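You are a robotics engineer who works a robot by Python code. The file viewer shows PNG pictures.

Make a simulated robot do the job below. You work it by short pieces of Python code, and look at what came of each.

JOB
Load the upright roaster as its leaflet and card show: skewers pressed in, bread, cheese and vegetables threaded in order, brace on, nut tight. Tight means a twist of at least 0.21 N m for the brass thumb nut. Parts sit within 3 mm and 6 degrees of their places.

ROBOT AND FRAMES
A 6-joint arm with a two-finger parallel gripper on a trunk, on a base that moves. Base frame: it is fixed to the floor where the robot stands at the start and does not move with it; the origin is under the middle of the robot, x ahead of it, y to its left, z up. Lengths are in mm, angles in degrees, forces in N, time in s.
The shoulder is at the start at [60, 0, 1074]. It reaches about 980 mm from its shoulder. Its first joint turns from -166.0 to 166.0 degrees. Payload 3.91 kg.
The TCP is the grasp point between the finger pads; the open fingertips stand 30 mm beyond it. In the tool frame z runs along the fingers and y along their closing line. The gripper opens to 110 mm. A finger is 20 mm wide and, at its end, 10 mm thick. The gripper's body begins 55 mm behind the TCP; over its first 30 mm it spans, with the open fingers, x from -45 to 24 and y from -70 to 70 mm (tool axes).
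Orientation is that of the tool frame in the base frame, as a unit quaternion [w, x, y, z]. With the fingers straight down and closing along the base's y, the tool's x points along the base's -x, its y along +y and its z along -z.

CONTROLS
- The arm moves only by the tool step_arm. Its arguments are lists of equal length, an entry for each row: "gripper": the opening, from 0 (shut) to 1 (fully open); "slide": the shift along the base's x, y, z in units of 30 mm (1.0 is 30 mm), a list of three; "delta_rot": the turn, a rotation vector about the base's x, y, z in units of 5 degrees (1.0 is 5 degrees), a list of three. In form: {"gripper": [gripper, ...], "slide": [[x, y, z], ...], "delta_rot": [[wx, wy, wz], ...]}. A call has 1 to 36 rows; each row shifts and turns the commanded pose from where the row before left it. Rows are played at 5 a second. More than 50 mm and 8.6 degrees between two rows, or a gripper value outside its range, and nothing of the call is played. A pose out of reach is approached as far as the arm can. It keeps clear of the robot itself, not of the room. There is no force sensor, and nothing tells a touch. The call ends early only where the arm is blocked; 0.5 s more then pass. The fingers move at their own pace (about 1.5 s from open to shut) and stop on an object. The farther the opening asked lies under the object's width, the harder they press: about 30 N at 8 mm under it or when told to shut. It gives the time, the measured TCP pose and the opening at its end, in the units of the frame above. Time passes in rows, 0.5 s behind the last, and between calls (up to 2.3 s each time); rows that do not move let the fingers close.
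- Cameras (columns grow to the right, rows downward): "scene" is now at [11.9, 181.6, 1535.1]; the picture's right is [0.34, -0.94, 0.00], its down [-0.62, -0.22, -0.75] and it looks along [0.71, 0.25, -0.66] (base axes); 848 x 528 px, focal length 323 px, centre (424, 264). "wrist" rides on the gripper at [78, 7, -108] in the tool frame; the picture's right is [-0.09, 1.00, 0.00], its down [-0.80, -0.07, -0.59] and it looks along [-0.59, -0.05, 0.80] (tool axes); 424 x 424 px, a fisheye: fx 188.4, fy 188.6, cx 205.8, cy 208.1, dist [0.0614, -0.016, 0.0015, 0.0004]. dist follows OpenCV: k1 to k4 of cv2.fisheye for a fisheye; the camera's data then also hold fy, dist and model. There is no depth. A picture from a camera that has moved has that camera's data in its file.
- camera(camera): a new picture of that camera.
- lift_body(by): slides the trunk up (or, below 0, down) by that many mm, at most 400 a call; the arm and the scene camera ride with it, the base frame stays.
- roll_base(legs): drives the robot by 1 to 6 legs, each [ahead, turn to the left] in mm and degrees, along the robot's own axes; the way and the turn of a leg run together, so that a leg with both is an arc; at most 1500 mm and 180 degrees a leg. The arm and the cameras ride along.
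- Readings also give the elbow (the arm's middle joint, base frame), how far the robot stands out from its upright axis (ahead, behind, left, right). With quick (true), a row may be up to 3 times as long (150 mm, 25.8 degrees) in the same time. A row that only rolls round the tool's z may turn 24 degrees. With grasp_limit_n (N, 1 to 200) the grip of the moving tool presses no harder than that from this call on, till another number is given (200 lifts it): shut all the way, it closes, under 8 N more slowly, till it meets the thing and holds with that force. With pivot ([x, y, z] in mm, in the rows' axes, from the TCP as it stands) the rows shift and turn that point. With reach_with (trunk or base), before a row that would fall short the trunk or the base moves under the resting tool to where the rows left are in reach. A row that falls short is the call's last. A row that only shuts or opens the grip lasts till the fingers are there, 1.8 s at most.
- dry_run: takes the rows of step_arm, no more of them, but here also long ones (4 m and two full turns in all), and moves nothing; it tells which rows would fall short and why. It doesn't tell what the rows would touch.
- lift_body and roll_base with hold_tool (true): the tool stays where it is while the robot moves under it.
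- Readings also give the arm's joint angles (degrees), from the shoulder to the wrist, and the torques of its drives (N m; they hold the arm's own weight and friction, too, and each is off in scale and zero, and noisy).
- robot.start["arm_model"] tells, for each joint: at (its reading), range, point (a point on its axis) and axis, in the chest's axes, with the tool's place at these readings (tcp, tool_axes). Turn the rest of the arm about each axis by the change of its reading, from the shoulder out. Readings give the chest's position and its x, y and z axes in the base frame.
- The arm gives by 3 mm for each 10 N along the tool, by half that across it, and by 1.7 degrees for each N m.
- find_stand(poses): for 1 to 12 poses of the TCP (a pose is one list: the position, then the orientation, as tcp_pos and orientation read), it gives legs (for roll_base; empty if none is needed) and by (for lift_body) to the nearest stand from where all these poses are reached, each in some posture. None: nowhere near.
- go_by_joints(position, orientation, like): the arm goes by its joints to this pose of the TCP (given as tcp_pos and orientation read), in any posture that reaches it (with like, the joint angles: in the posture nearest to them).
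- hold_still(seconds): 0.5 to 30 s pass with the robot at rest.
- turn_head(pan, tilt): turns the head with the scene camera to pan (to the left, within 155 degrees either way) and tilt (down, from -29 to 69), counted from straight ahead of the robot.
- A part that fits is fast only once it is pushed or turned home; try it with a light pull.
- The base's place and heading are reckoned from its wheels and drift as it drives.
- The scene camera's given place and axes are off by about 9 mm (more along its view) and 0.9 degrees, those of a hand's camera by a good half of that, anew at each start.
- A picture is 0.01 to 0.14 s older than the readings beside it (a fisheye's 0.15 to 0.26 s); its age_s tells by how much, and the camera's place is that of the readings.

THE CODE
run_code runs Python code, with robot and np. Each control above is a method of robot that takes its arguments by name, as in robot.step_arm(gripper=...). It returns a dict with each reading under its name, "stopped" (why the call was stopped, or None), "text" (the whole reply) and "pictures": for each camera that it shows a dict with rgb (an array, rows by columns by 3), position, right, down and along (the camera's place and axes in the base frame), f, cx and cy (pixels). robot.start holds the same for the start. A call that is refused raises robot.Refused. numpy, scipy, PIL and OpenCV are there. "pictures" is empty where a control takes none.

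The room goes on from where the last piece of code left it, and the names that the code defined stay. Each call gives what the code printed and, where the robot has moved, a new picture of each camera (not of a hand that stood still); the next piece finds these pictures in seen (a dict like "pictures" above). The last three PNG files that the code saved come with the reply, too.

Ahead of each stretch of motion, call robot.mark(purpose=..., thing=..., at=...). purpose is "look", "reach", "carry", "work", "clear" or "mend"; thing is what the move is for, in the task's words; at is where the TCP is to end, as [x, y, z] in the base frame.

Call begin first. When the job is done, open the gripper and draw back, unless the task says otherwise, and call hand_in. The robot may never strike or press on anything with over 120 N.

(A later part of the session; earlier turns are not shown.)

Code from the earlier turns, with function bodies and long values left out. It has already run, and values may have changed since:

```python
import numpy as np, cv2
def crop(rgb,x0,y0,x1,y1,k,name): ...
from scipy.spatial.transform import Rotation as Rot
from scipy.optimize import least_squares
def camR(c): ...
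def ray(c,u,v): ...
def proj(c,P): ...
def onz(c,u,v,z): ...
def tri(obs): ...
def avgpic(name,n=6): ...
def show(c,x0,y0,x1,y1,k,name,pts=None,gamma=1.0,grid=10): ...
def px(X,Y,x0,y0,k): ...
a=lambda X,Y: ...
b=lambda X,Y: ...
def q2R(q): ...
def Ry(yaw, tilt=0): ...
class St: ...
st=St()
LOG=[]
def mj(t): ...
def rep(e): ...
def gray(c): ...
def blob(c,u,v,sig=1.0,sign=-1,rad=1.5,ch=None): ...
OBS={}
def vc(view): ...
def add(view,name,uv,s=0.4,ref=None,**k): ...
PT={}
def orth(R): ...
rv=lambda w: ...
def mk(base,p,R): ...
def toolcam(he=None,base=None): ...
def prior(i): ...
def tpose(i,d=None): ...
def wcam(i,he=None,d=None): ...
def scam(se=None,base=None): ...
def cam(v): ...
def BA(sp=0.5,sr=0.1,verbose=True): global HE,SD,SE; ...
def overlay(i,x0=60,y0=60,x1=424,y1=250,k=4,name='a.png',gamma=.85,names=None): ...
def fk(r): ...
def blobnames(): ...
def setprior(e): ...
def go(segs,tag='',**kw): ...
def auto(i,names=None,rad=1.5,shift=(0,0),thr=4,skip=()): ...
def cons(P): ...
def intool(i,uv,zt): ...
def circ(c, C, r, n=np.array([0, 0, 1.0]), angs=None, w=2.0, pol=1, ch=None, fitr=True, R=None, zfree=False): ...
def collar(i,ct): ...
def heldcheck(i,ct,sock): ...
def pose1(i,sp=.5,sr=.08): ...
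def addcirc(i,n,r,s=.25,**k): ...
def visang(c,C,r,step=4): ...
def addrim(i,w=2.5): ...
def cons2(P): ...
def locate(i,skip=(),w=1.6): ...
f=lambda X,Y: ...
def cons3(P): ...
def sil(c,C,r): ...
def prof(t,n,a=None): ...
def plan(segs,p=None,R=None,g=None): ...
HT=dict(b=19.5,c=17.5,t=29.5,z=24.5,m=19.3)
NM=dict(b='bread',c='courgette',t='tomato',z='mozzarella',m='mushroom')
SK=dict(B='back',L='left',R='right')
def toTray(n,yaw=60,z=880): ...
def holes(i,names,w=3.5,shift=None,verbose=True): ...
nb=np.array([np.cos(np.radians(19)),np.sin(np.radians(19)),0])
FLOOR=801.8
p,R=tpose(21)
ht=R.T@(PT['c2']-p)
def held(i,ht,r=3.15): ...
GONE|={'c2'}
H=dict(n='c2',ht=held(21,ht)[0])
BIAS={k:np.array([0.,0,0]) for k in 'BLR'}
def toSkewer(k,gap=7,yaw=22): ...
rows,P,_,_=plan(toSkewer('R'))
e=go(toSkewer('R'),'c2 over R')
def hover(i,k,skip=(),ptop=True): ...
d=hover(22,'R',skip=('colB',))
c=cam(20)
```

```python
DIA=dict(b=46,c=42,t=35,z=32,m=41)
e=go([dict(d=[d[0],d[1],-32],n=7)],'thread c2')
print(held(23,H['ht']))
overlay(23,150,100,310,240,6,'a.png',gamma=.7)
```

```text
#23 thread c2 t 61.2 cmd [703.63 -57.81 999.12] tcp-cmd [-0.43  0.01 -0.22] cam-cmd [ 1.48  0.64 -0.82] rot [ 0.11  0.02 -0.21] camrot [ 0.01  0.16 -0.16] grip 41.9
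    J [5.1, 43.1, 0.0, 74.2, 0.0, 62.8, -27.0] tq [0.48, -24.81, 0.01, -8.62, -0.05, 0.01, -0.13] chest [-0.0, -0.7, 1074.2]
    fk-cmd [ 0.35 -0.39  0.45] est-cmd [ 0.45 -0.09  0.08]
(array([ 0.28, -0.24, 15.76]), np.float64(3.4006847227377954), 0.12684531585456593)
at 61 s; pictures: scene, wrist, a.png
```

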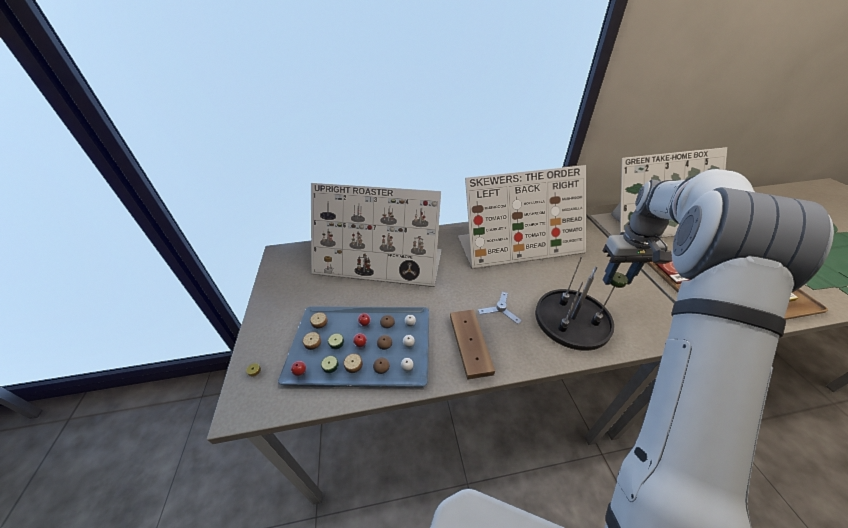

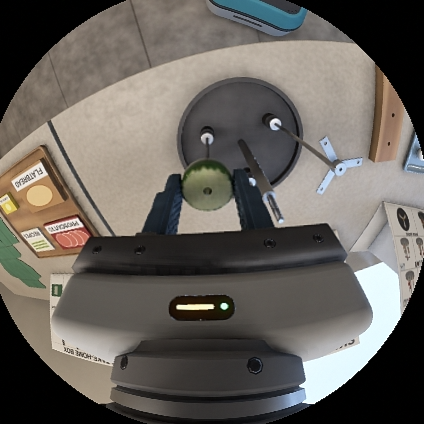

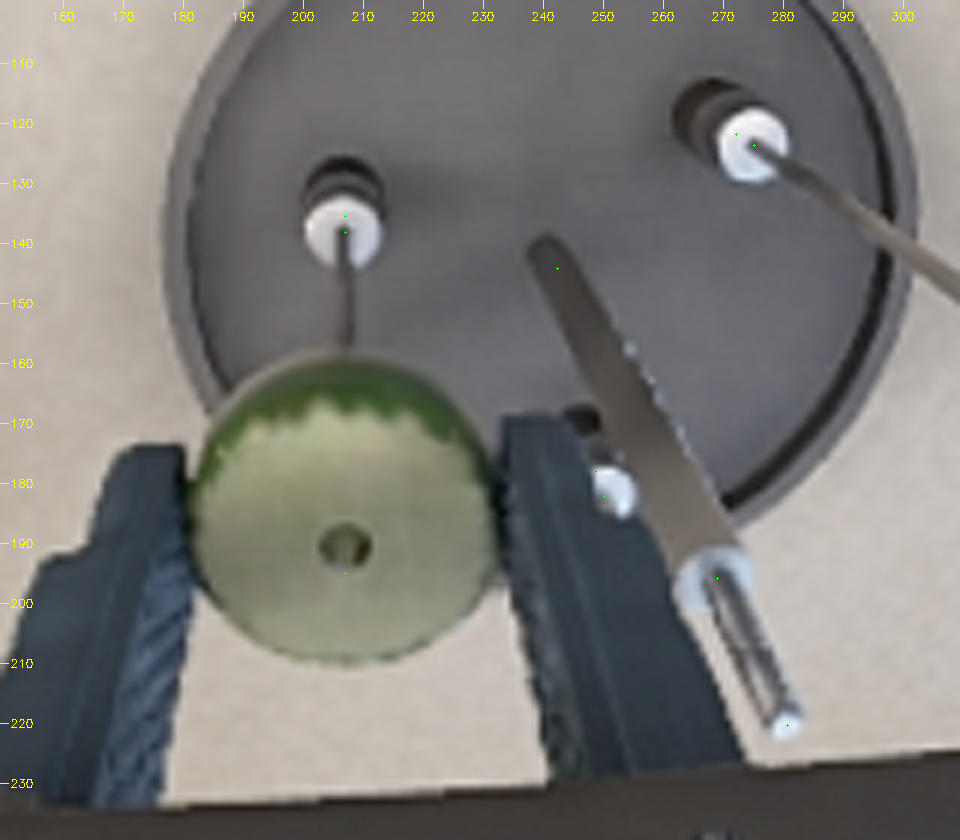

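```python
e=go([dict(p=[st.p[0],st.p[1],954],n=5),dict(g=52,n=1),dict(n=1)],'release c2')
overlay(24,150,100,310,240,6,'a.png',gamma=.7)
show(e['S'],560,250,660,340,9,'b.png',gamma=.7)
```

```text
#24 release c2 t 62.8 cmd [703.63 -57.81 954.  ] tcp-cmd [ 1.17 -0.59 -2.1 ] cam-cmd [ 1.05  0.32 -1.25] rot [ 0.11  0.02 -0.21] camrot [-0.02  0.18 -0.22] grip 51.8
    J [5.2, 46.1, 0.0, 76.2, 0.0, 57.8, -27.0] tq [0.22, -25.74, -0.05, -7.72, -0.08, 0.05, -0.1] chest [-0.0, -0.7, 1074.2]
    fk-cmd [ 0.6  -1.54 -0.2 ] est-cmd [ 0.83 -0.96 -0.76]
at 63 s; pictures: scene, wrist, a.png, b.png
```

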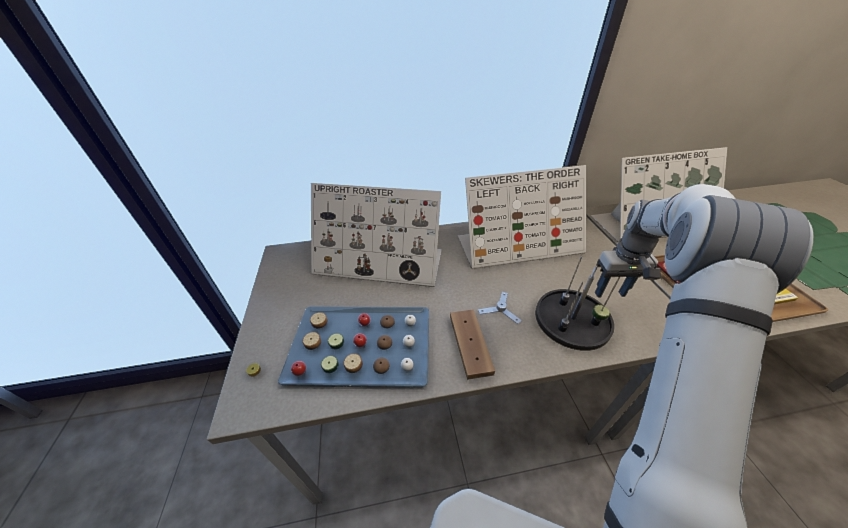

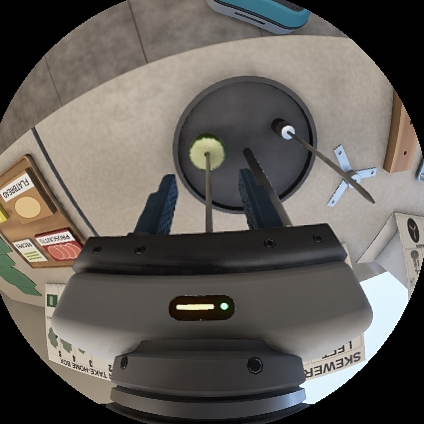

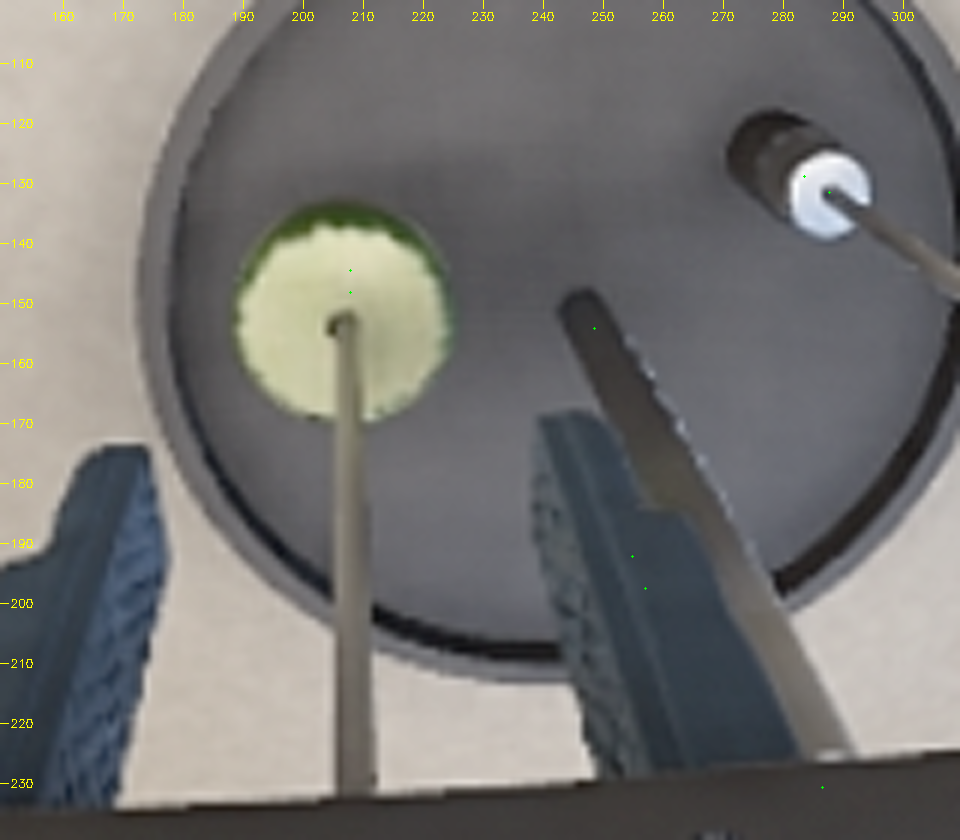

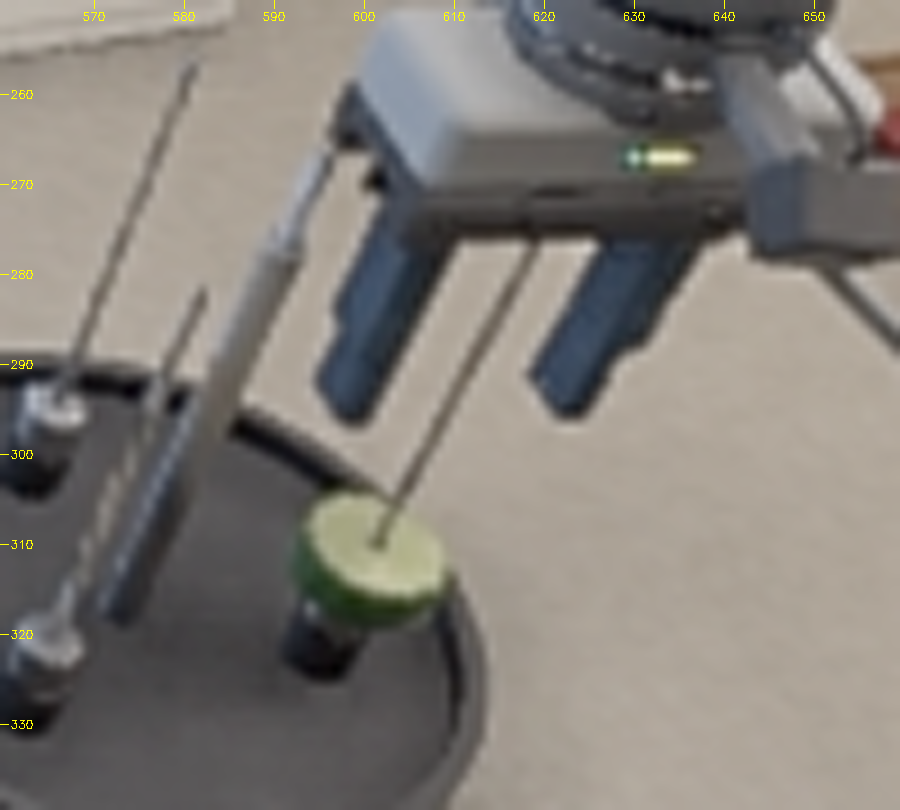

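```python
GONE|={'colR'}
STACK=dict(R=['c'],B=[],L=[])
def stacktop(k): return 838.7+sum(HT[x] for x in STACK[k])
TB=np.array([1.3,-.3,0.2])   # true - commanded over the tray
TIPH=dict(b=3,c=3,t=6,z=4,m=2.2)  # fingertip height over the tray floor
def left(): return [n for n in PT if len(n)==2 and n[0] in 'bctzm' and n not in GONE]
def clear(k,g=None):
    robot.mark(purpose='clear',thing='%s on the %s skewer'%(NM[H['n'][0]],SK[k]),at=[float(st.p[0]),float(st.p[1]),1046.])
    segs=([dict(g=g,n=1)] if g else [])+[dict(p=[st.p[0],st.p[1],1046],n=5 if st.p[2]<965 else 4)]
    return go(segs,'clear '+k)
def pick(n,yaw=60):
    t=PT[n]-TB;zg=FLOOR+TIPH[n[0]]+30-TB[2];d=np.linalg.norm((t-st.p)[:2]);N=int(np.ceil(d/44))+4
    segs=[dict(p=[t[0],t[1],st.p[2]],R=Ry(yaw),g=DIA[n[0]]+11,n=N,a=4),dict(p=[t[0],t[1],885],n=N-3,t0=4),dict(p=[t[0],t[1],zg],n=6,ov=2),dict(n=1),dict(g=0,n=1),dict(n=2)]
    robot.mark(purpose='reach',thing=NM[n[0]],at=[float(t[0]),float(t[1]),zg])
    rows,P,_,_=plan(segs);P=np.array(P)
    off=np.linalg.norm(P[:,:2]-t[:2],axis=1);assert off[P[:,2]<872].max()<.6,off[P[:,2]<872]
    e=go(segs,'grip '+n);i=len(LOG)-1;GONE.add(n)
    holes(i,left(),verbose=False);pose1(i,.8)
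    p,R=tpose(i);ht=R.T@(PT[n]-p);h=held(i,ht);H.update(n=n,ht=h[0]);print('true-cmd',p-e['cp'],'expected',ht,'held',h)
    return i
clear('R')
i=pick('b2')
overlay(i,130,110,290,240,6,'a.png')
```

```text
#25 clear R t 64.2 cmd [ 703.63  -57.81 1046.  ] tcp-cmd [-0.93  1.01  0.5 ] cam-cmd [ 0.05  2.13 -0.09] rot [ 0.11  0.02 -0.21] camrot [ 0.01  0.07 -0.18] grip 51.8
    J [5.1, 40.5, 0.0, 71.2, 0.0, 68.4, -26.9] tq [0.35, -23.74, 0.01, -8.38, -0.07, 0.1, -0.12] chest [-0.0, -0.7, 1074.2]
    fk-cmd [-0.41 -0.32  1.36] est-cmd [-0.42  0.44  0.9 ]
#26 grip b2 t 69.4 cmd [439.74 684.5  834.6 ] tcp-cmd [  5.96 -14.2   60.7 ] cam-cmd [  4.37 -13.21  61.42] rot [ 0.14  0.21 -0.77] camrot [ 0.06  0.19 -0.72] grip 57.7
    J [-60.1, 84.5, 0.0, 8.6, 0.1, 87.0, 0.9] tq [0.21, -30.62, 0.04, -8.31, -0.07, -0.02, -0.07] chest [0.4, 0.6, 1082.4]
    fk-cmd [  5.51 -13.76  61.46] est-cmd [  5.39 -13.76  61.3 ]
pose 26 [ 0.7  -1.09 -0.57 -0.01 -0.02  0.01] rms 0.08 7
true-cmd [  6.09 -14.85  60.73] expected [-10.12  11.39  74.  ] held (array([-10.53,  11.73,  74.  ]), np.float64(3.125429789272244), 0.08059038603674772)
at 69 s; pictures: scene, wrist, a.png
```

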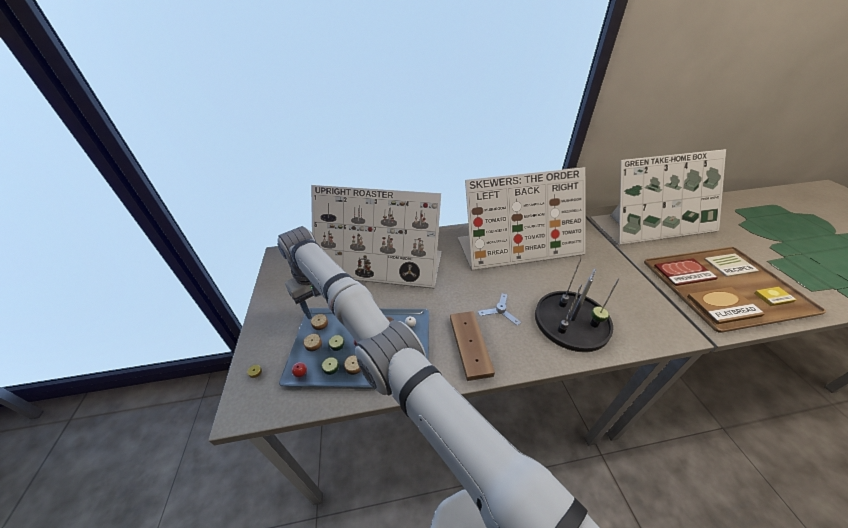

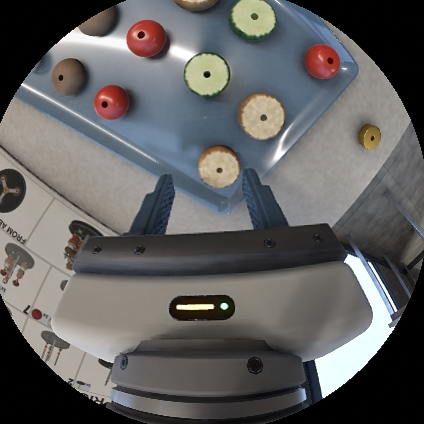

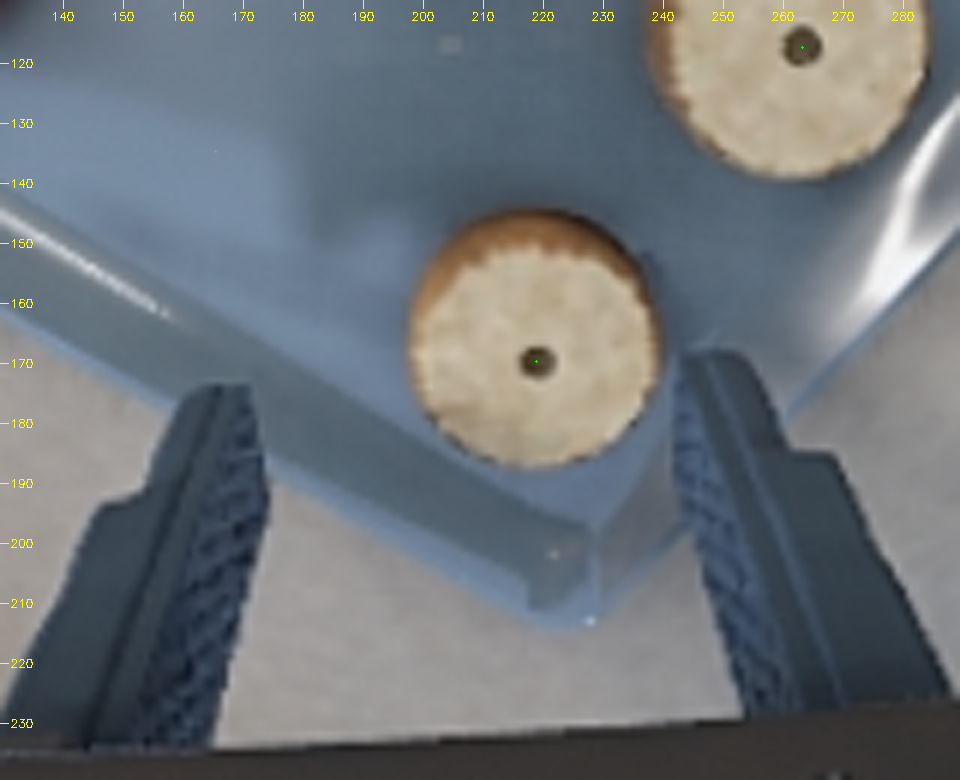

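```python
GONE.discard('b2')
def R2q(R): q=Rot.from_matrix(R).as_quat();return [float(q[3]),*map(float,q[:3])]
poses=[[*map(float,PT['b2'][:2]),834.,*R2q(Ry(60))],[*map(float,PT['nut'][:2]),830.,*R2q(Ry(70))],[751,30,1050,*R2q(Ry(22))]]
print(robot.find_stand(poses=poses)['text'])
print(robot.dry_run(gripper=[.52],slide=[[0,0,0]],delta_rot=[[0,0,0]])['text'])
print(LOG[26]['r'])
```

```text
legs: [[0.0, 45.0], [212.1, 0.0], [0.0, -45.0]]
by: 0.0
every row is in reach
{'stopped': None, 'time_s': 69.4, 'tcp_pos': [445.7, 670.3, 895.3], 'orientation': [-0.001, -0.494, 0.869, 0.002], 'grip_width': 57.7, 'joint angles': [-60.1, 84.5, 0.0, 8.6, 0.1, 87.0, 0.9], 'joint torques': [0.21, -30.62, 0.04, -8.31, -0.07, -0.02, -0.07], 'elbow': [259.2, 346.9, 1083.2], 'out of reach, approached as far as the arm can': 'row 21 (row 21: the arm is stretched; short by 14.0 mm and 1.0 degrees)', "joints allow a turn about the tool's z of": [170.0, -170.0], 'trunk travel left (down, up)': [-499.0, 111.0], 'robot x, y, heading': [-5.0, 0.2, -0.0], 'stands out': [506.0, 260.0, 724.0, 263.0], 'chest position': [0.4, 0.6, 1082.4], 'chest axes': [[1.0, 0.0, -0.0001], [0.0, 1.0, -0.0001], [0.0001, 0.0001, 1.0]], 'head pan, tilt': [19.7, 41.2]}
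at 69 s; pictures: scene, wrist
```

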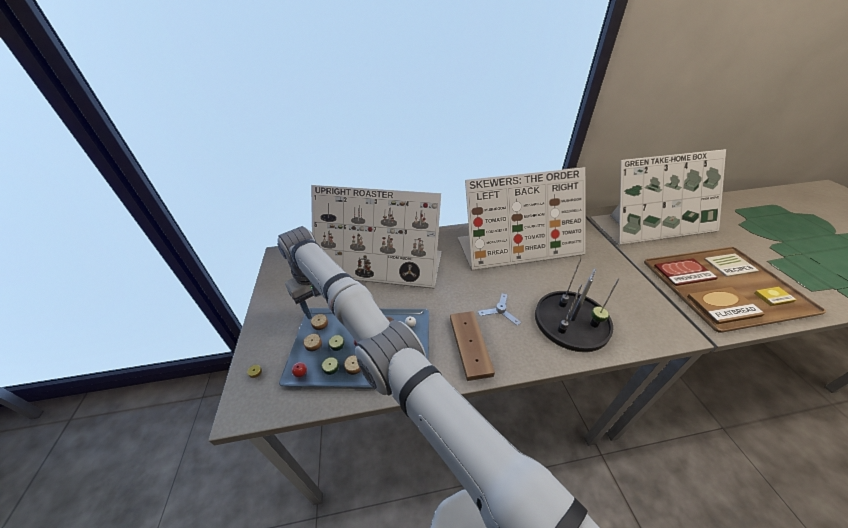

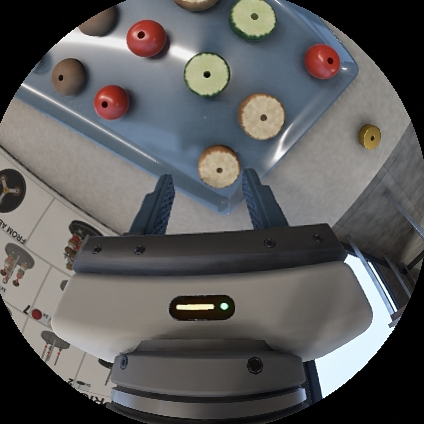

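```python
_fk=fk
def fk(r):
    r2=dict(r);r2['chest position']=[0,0,0];p,R=_fk(r2);A=orth(np.array(r['chest axes']).T)
    return np.array(r['chest position'])+A@p,A@R
def record(r,tag):
    e=dict(tag=tag,cp=st.p.copy(),cR=st.R.copy(),g=st.g,r={k:v for k,v in r.items() if k not in('pictures','text')})
    e['W']=avgpic('wrist',4); e['S']=avgpic('scene',3);LOG.append(e);setprior(e);return e
def go(segs,tag='',**kw):
    rows,P,Rs,g=plan(segs)
    t=robot.dry_run(**rows)['text'];assert t.startswith('every row'),t
    r=robot.step_arm(**rows,**kw)
    st.p,st.R,st.g=P[-1],Rs[-1],g
    e=record(r,tag);r_=e['r']
    print('#%d'%(len(LOG)-1),tag,'t',r['time_s'],'cmd',st.p,'est-cmd',e['pp']-st.p,'rot',np.degrees(Rot.from_matrix(e['pR']@st.R.T).as_rotvec()),'grip',r['grip_width'],'tq',r['joint torques'],'chest',r['chest position'])
    bad=[k for k in r_ if 'reach' in k or 'short' in k or 'block' in k]
    if r['stopped'] or bad: print(r['text']);raise RuntimeError('call ended early')
    return e
robot.mark(purpose='reach',thing='bread',at=[441,684,835])
r=robot.roll_base(legs=[[80,10]],hold_tool=True);print(r['text'])
e=record(r,'after base');i=len(LOG)-1
print(e['pp'],np.degrees(Rot.from_matrix(e['pR']@Ry(60).T).as_rotvec()),fk(e['r'])[0])
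overlay(i,60,20,380,240,4,'a.png')
```

```text
time_s: 71.1
tcp_pos: [446.9, 671.9, 896.0]
orientation: [-0.001, -0.496, 0.868, 0.002]
grip_width: 56.6
joint angles: [-60.1, 87.0, 0.0, 3.4, 0.2, 89.6, 0.9]
joint torques: [0.24, -30.57, -0.05, -8.69, -0.1, 0.08, -0.09]
elbow: [262.2, 347.7, 1063.5]
trunk travel left (down, up): [-507.0, 103.0]
robot x, y, heading: [3.5, 1.5, 0.3]
stands out: [505.0, 260.0, 723.0, 263.0]
chest position: [5.4, -1.3, 1081.6]
chest axes: [[1.0, 0.0044, -0.0001], [-0.0044, 1.0, -0.0001], [0.0001, 0.0001, 1.0]]
head pan, tilt: [19.7, 41.2]
cut short: leg 1
[446.23 670.69 895.33] [ 0.09  0.19 -0.5 ] [446.36 669.87 895.1 ]
at 71 s; pictures: scene, wrist, a.png
```

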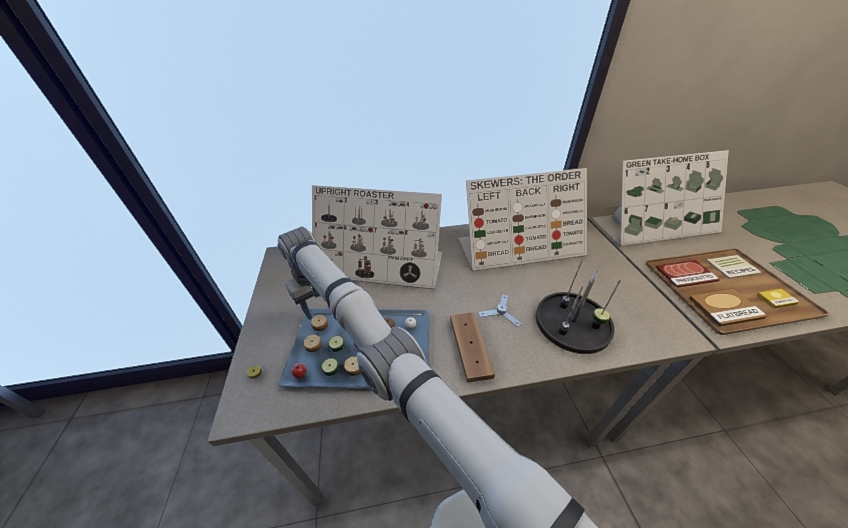

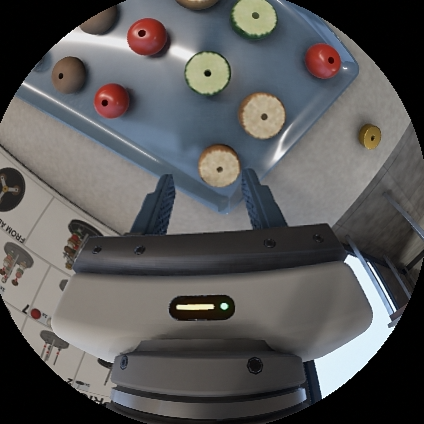

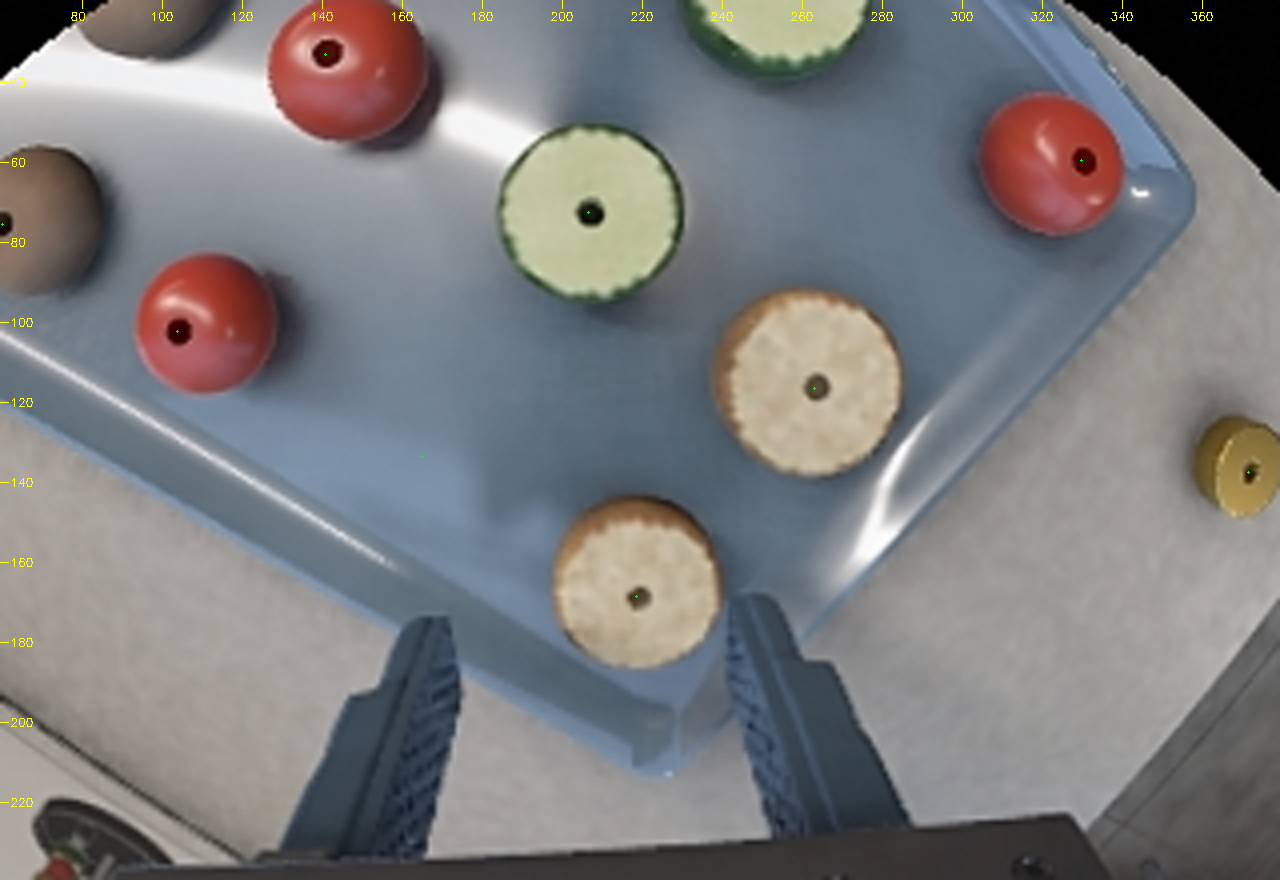

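```python
r=robot.roll_base(legs=[[72,9]]);print(r['text'])
e=record(r,'after base 2');i=len(LOG)-1
print(e['pp'],np.degrees(Rot.from_matrix(e['pR']@Ry(69).T).as_rotvec()),fk(e['r'])[0])
overlay(i,20,0,380,240,3,'a.png')
S=e['S'];print(S['position'],S['along'])
```

```text
time_s: 72.7
tcp_pos: [413.1, 729.7, 895.7]
orientation: [-0.001, -0.561, 0.828, 0.002]
grip_width: 56.6
joint angles: [-60.1, 87.3, 0.0, 2.7, 0.2, 90.0, 0.9]
joint torques: [0.13, -31.0, -0.07, -8.58, -0.1, 0.08, -0.09]
elbow: [280.5, 383.8, 1061.6]
trunk travel left (down, up): [-507.0, 103.0]
robot x, y, heading: [83.5, -1.0, 9.0]
stands out: [505.0, 260.0, 722.0, 263.0]
chest position: [79.2, -0.2, 1081.6]
chest axes: [[0.9878, 0.1556, -0.0002], [-0.1556, 0.9878, -0.0001], [0.0002, 0.0002, 1.0]]
head pan, tilt: [19.7, 41.2]
[413.03 730.   895.56] [ 0.08  0.21 -0.81] [413.42 729.61 895.51]
[  61.8  181.3 1542.6] [ 0.66  0.36 -0.66]
at 73 s; pictures: scene, wrist, a.png
```

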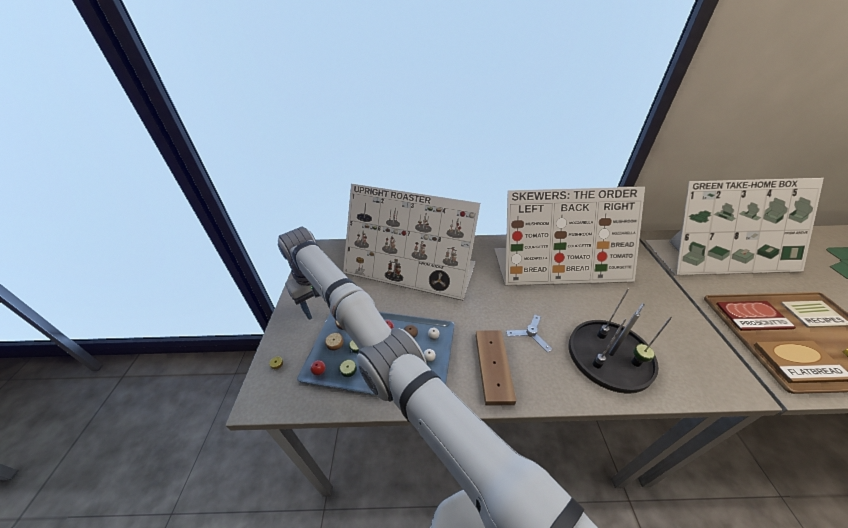

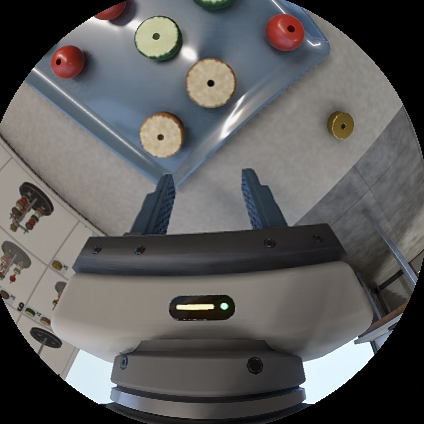

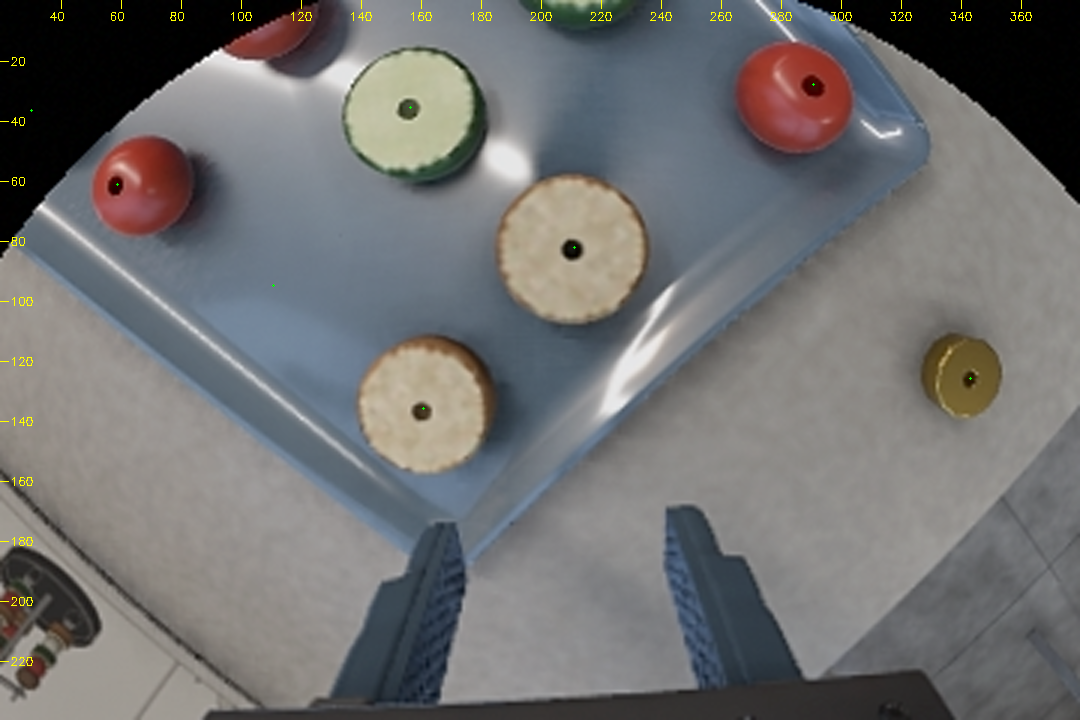

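```python
holes(28,left(),verbose=False);pose1(28,1.5,.15)
c=cam(26);nl=np.array([-nb[1],nb[0],0])
P=onz(c,*px(597,527,130,110,6),FLOOR);print('corner foot',(P-PT['b2'])@nb,(P-PT['b2'])@nl)
st.p=LOG[28]['pp'].copy();st.R=LOG[28]['pR'].copy();st.g=57
e=go([dict(p=[PT['b2'][0]-1,PT['b2'][1],878],R=Ry(62),g=56,n=6)],'above b2')
holes(29,left(),verbose=False);pose1(29,1.5,.15);p,R=tpose(29);print(p,R.T@(PT['b2']-p),e['r']['joint angles'])
overlay(29,130,90,290,240,6,'a.png')
```

```text
pose 28 [-0.86 -0.39 -0.68  0.01 -0.    0.02] rms 0.12 4
corner foot 29.754944340175 40.673416689497486
Traceback (most recent call last):
  File "code43", line 6, in <module>
    e=go([dict(p=[PT['b2'][0]-1,PT['b2'][1],878],R=Ry(62),g=56,n=6)],'above b2')
  File "code41", line 11, in go
    t=robot.dry_run(**rows)['text'];assert t.startswith('every row'),t
                                           ~~~~~~~~~~~~^^^^^^^^^^^^^
AssertionError: would fall short: row 2, 3, 4, 5 (row 2: joint 3 at its end (1 is at the shoulder); short by 11.0 mm and 1.0 degrees; another posture of the arm reaches the last pose; with reach_with the robot looks for a place from which the rows are in reach)
at 73 s; pictures: scene, wrist
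```

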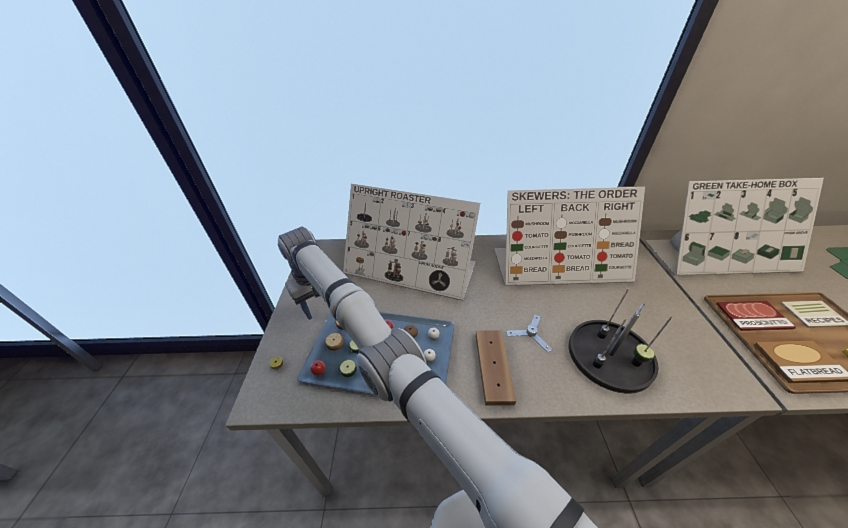

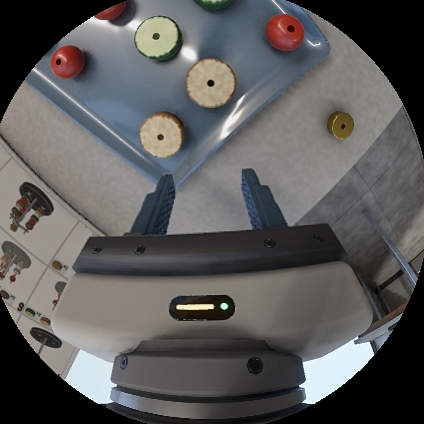

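```python
r0=LOG[28]['r'];tp=np.array([PT['b2'][0]-.5,PT['b2'][1],895.]);tR=Ry(50)
def fkJ(J): r=dict(r0);r['joint angles']=J;return fk(r)
def rs(x):
    p,R=fkJ(np.r_[x[:2],0,x[2:]]);return np.r_[p-tp,np.degrees(Rot.from_matrix(R@tR.T).as_rotvec())*5]
s=least_squares(rs,[-57,65,50,0,68,10]);J1=np.r_[s.x[:2],0,s.x[2:]];print(J1,s.cost)
for u in np.linspace(0,1,6):
    p,R=fkJ(np.array(r0['joint angles'])*(1-u)+J1*u);print(p,R[:,2])
r=robot.go_by_joints(position=list(map(float,tp)),orientation=R2q(tR),like=list(map(float,J1)));print(r['text'])
st.p=tp.copy();st.R=tR.copy()
e=record(r,'above b2');i=len(LOG)-1
holes(i,left(),verbose=False);pose1(i,1.5,.15);p,R=tpose(i);print(e['pp']-st.p,p,R.T@(PT['b2']-p))
overlay(i,130,90,290,240,6,'a.png')
```

```text
[-56.93  66.85   0.    45.25  -0.    67.89  15.88] 7.170962253190844e-26
[413.42 729.61 895.51] [-0.  0. -1.]
[422.29 728.48 895.57] [-0.  0. -1.]
[429.56 723.29 895.52] [-0.  0. -1.]
[435.11 714.12 895.39] [-0.  0. -1.]
[438.8  701.05 895.21] [-0.  0. -1.]
[440.54 684.2  895.  ] [ 0.  0. -1.]
time_s: 74.5
tcp_pos: [441.2, 684.2, 894.0]
orientation: [0.001, -0.423, 0.906, 0.0]
grip_width: 56.6
joint angles: [-56.9, 66.7, 0.0, 45.5, 0.0, 67.6, 15.8]
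joint torques: [0.15, -29.28, -0.06, -8.64, -0.13, 0.16, -0.08]
elbow: [296.1, 359.2, 1206.8]
trunk travel left (down, up): [-507.0, 103.0]
robot x, y, heading: [83.4, -1.1, 9.0]
stands out: [519.0, 260.0, 677.0, 263.0]
chest position: [78.5, 0.8, 1079.8]
chest axes: [[0.9878, 0.1558, -0.0003], [-0.1558, 0.9878, -0.0001], [0.0003, 0.0002, 1.0]]
head pan, tilt: [19.7, 41.2]
pose 29 [-1.62  0.04  0.97 -0.03  0.04  0.31] rms 0.08 7
[ 0.17  0.77 -1.17] [439.09 685.01 894.8 ] [-0.5  -2.07 73.45]
at 75 s; pictures: scene, wrist, a.png
```

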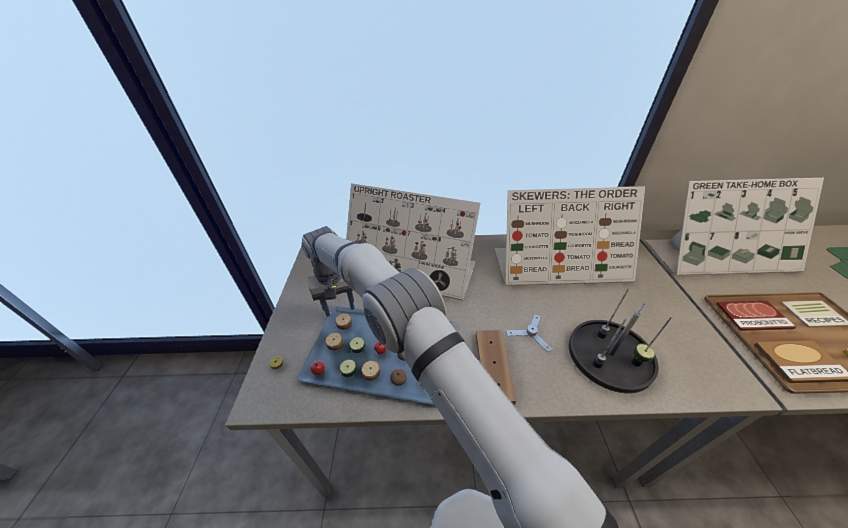

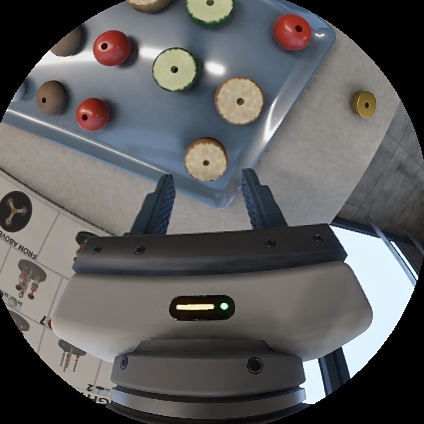

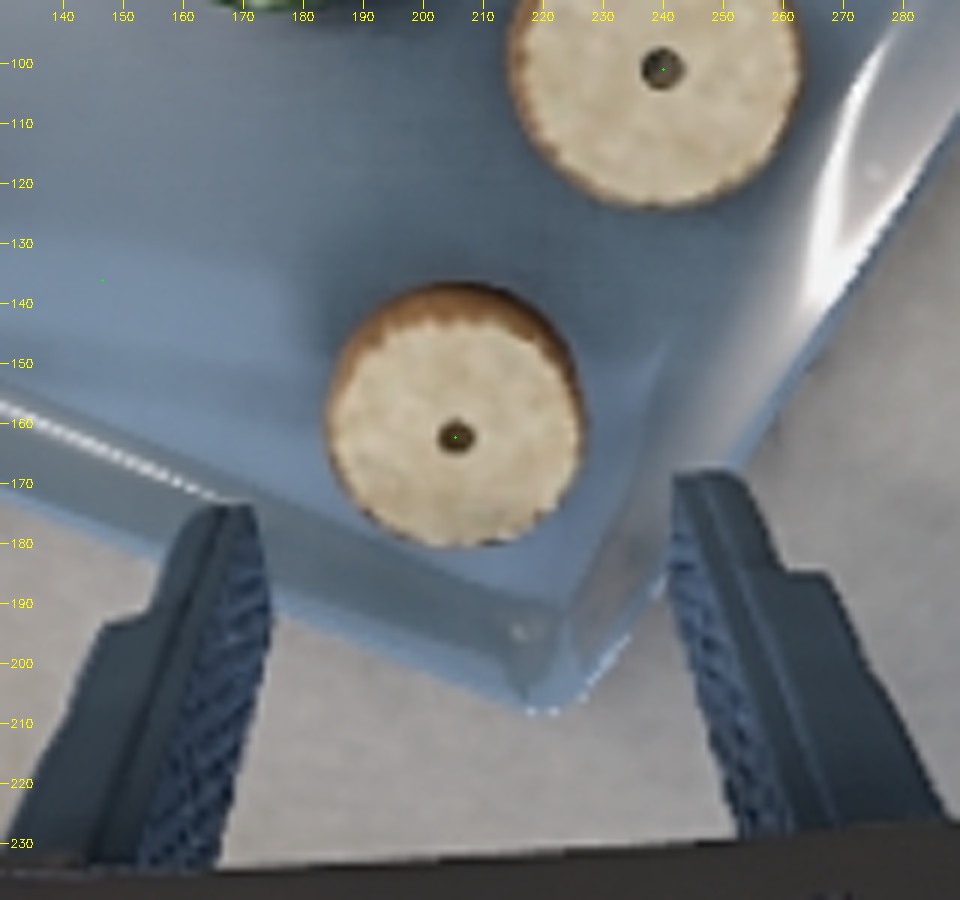

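```python
def after_grip(n):
    i=len(LOG)-1;GONE.add(n);e=LOG[i]
    holes(i,left(),verbose=False);pose1(i,1.2,.15)
    p,R=tpose(i);ht=R.T@(PT[n]-p);h=held(i,ht);H.update(n=n,ht=h[0]);print('true-cmd',p-e['cp'],'expected',ht,'held',h)
    return i
d=PT['b2']-p
e=go([dict(p=[st.p[0]+d[0],st.p[1]+d[1],836.8],g=55,n=6),dict(g=0,n=1),dict(n=2)],'grip b2')
i=after_grip('b2')
overlay(i,130,110,290,240,6,'a.png')
```

```text
#30 grip b2 t 77.3 cmd [442.49 683.4  836.8 ] est-cmd [-0.09  0.67  0.09] rot [-0.14  0.06  0.1 ] grip 46.5 tq [0.45, -29.68, 0.04, -7.94, -0.08, 0.08, -0.11] chest [78.3, 0.8, 1079.8]
pose 30 [-1.29 -1.   -0.12 -0.    0.02  0.11] rms 0.06 3
true-cmd [-1.38 -0.33 -0.04] expected [-0.87  0.79 15.41] held (array([-1.43, -0.33, 15.41]), np.float64(3.355963505862825), 0.12996639849546782)
at 77 s; pictures: scene, wrist, a.png
```

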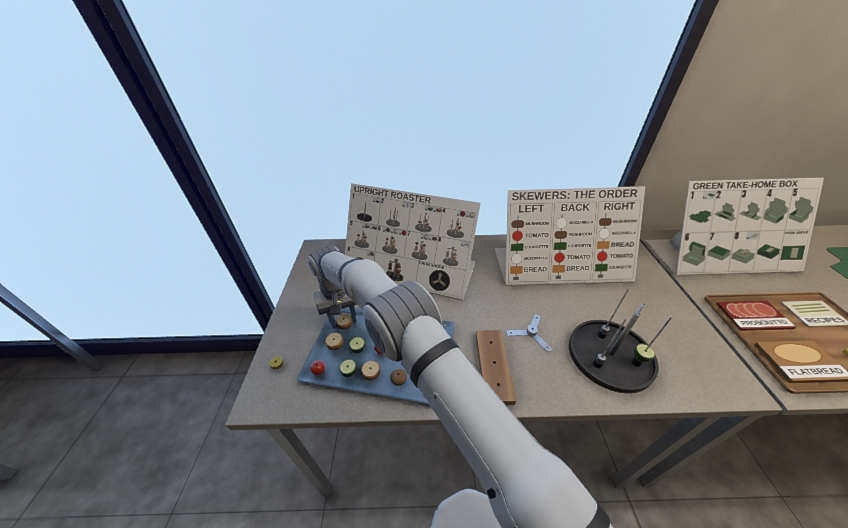

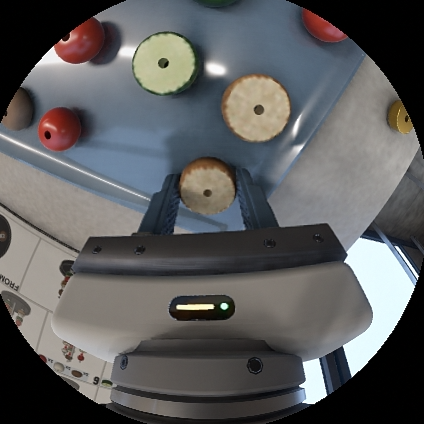

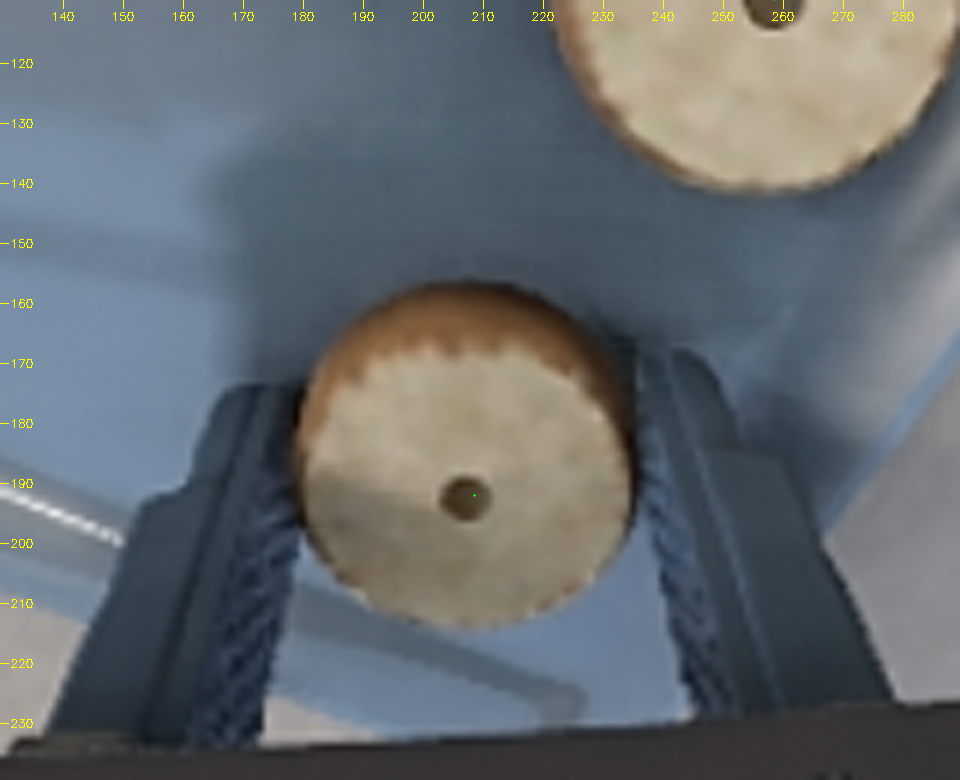

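```python
DIA['b']=46.5
def carry(k):
    robot.mark(purpose='carry',thing='%s onto the %s skewer'%(NM[H['n'][0]],SK[k]),at=[float(PT['tip'+k][0]),float(PT['tip'+k][1]),954.])
    e=go(toSkewer(k),H['n']+' over '+k);return len(LOG)-1
i=carry('B')
overlay(i,120,40,300,220,6,'a.png',gamma=.7)
```

```text
#31 b2 over B t 83.1 cmd [ 749.35   30.3  1032.84] est-cmd [-1.33 -0.41  0.16] rot [0.1  0.1  0.03] grip 46.5 tq [0.47, -22.24, 0.03, -8.03, -0.09, -0.01, -0.12] chest [78.2, 0.4, 1075.9]
at 83 s; pictures: scene, wrist, a.png
```

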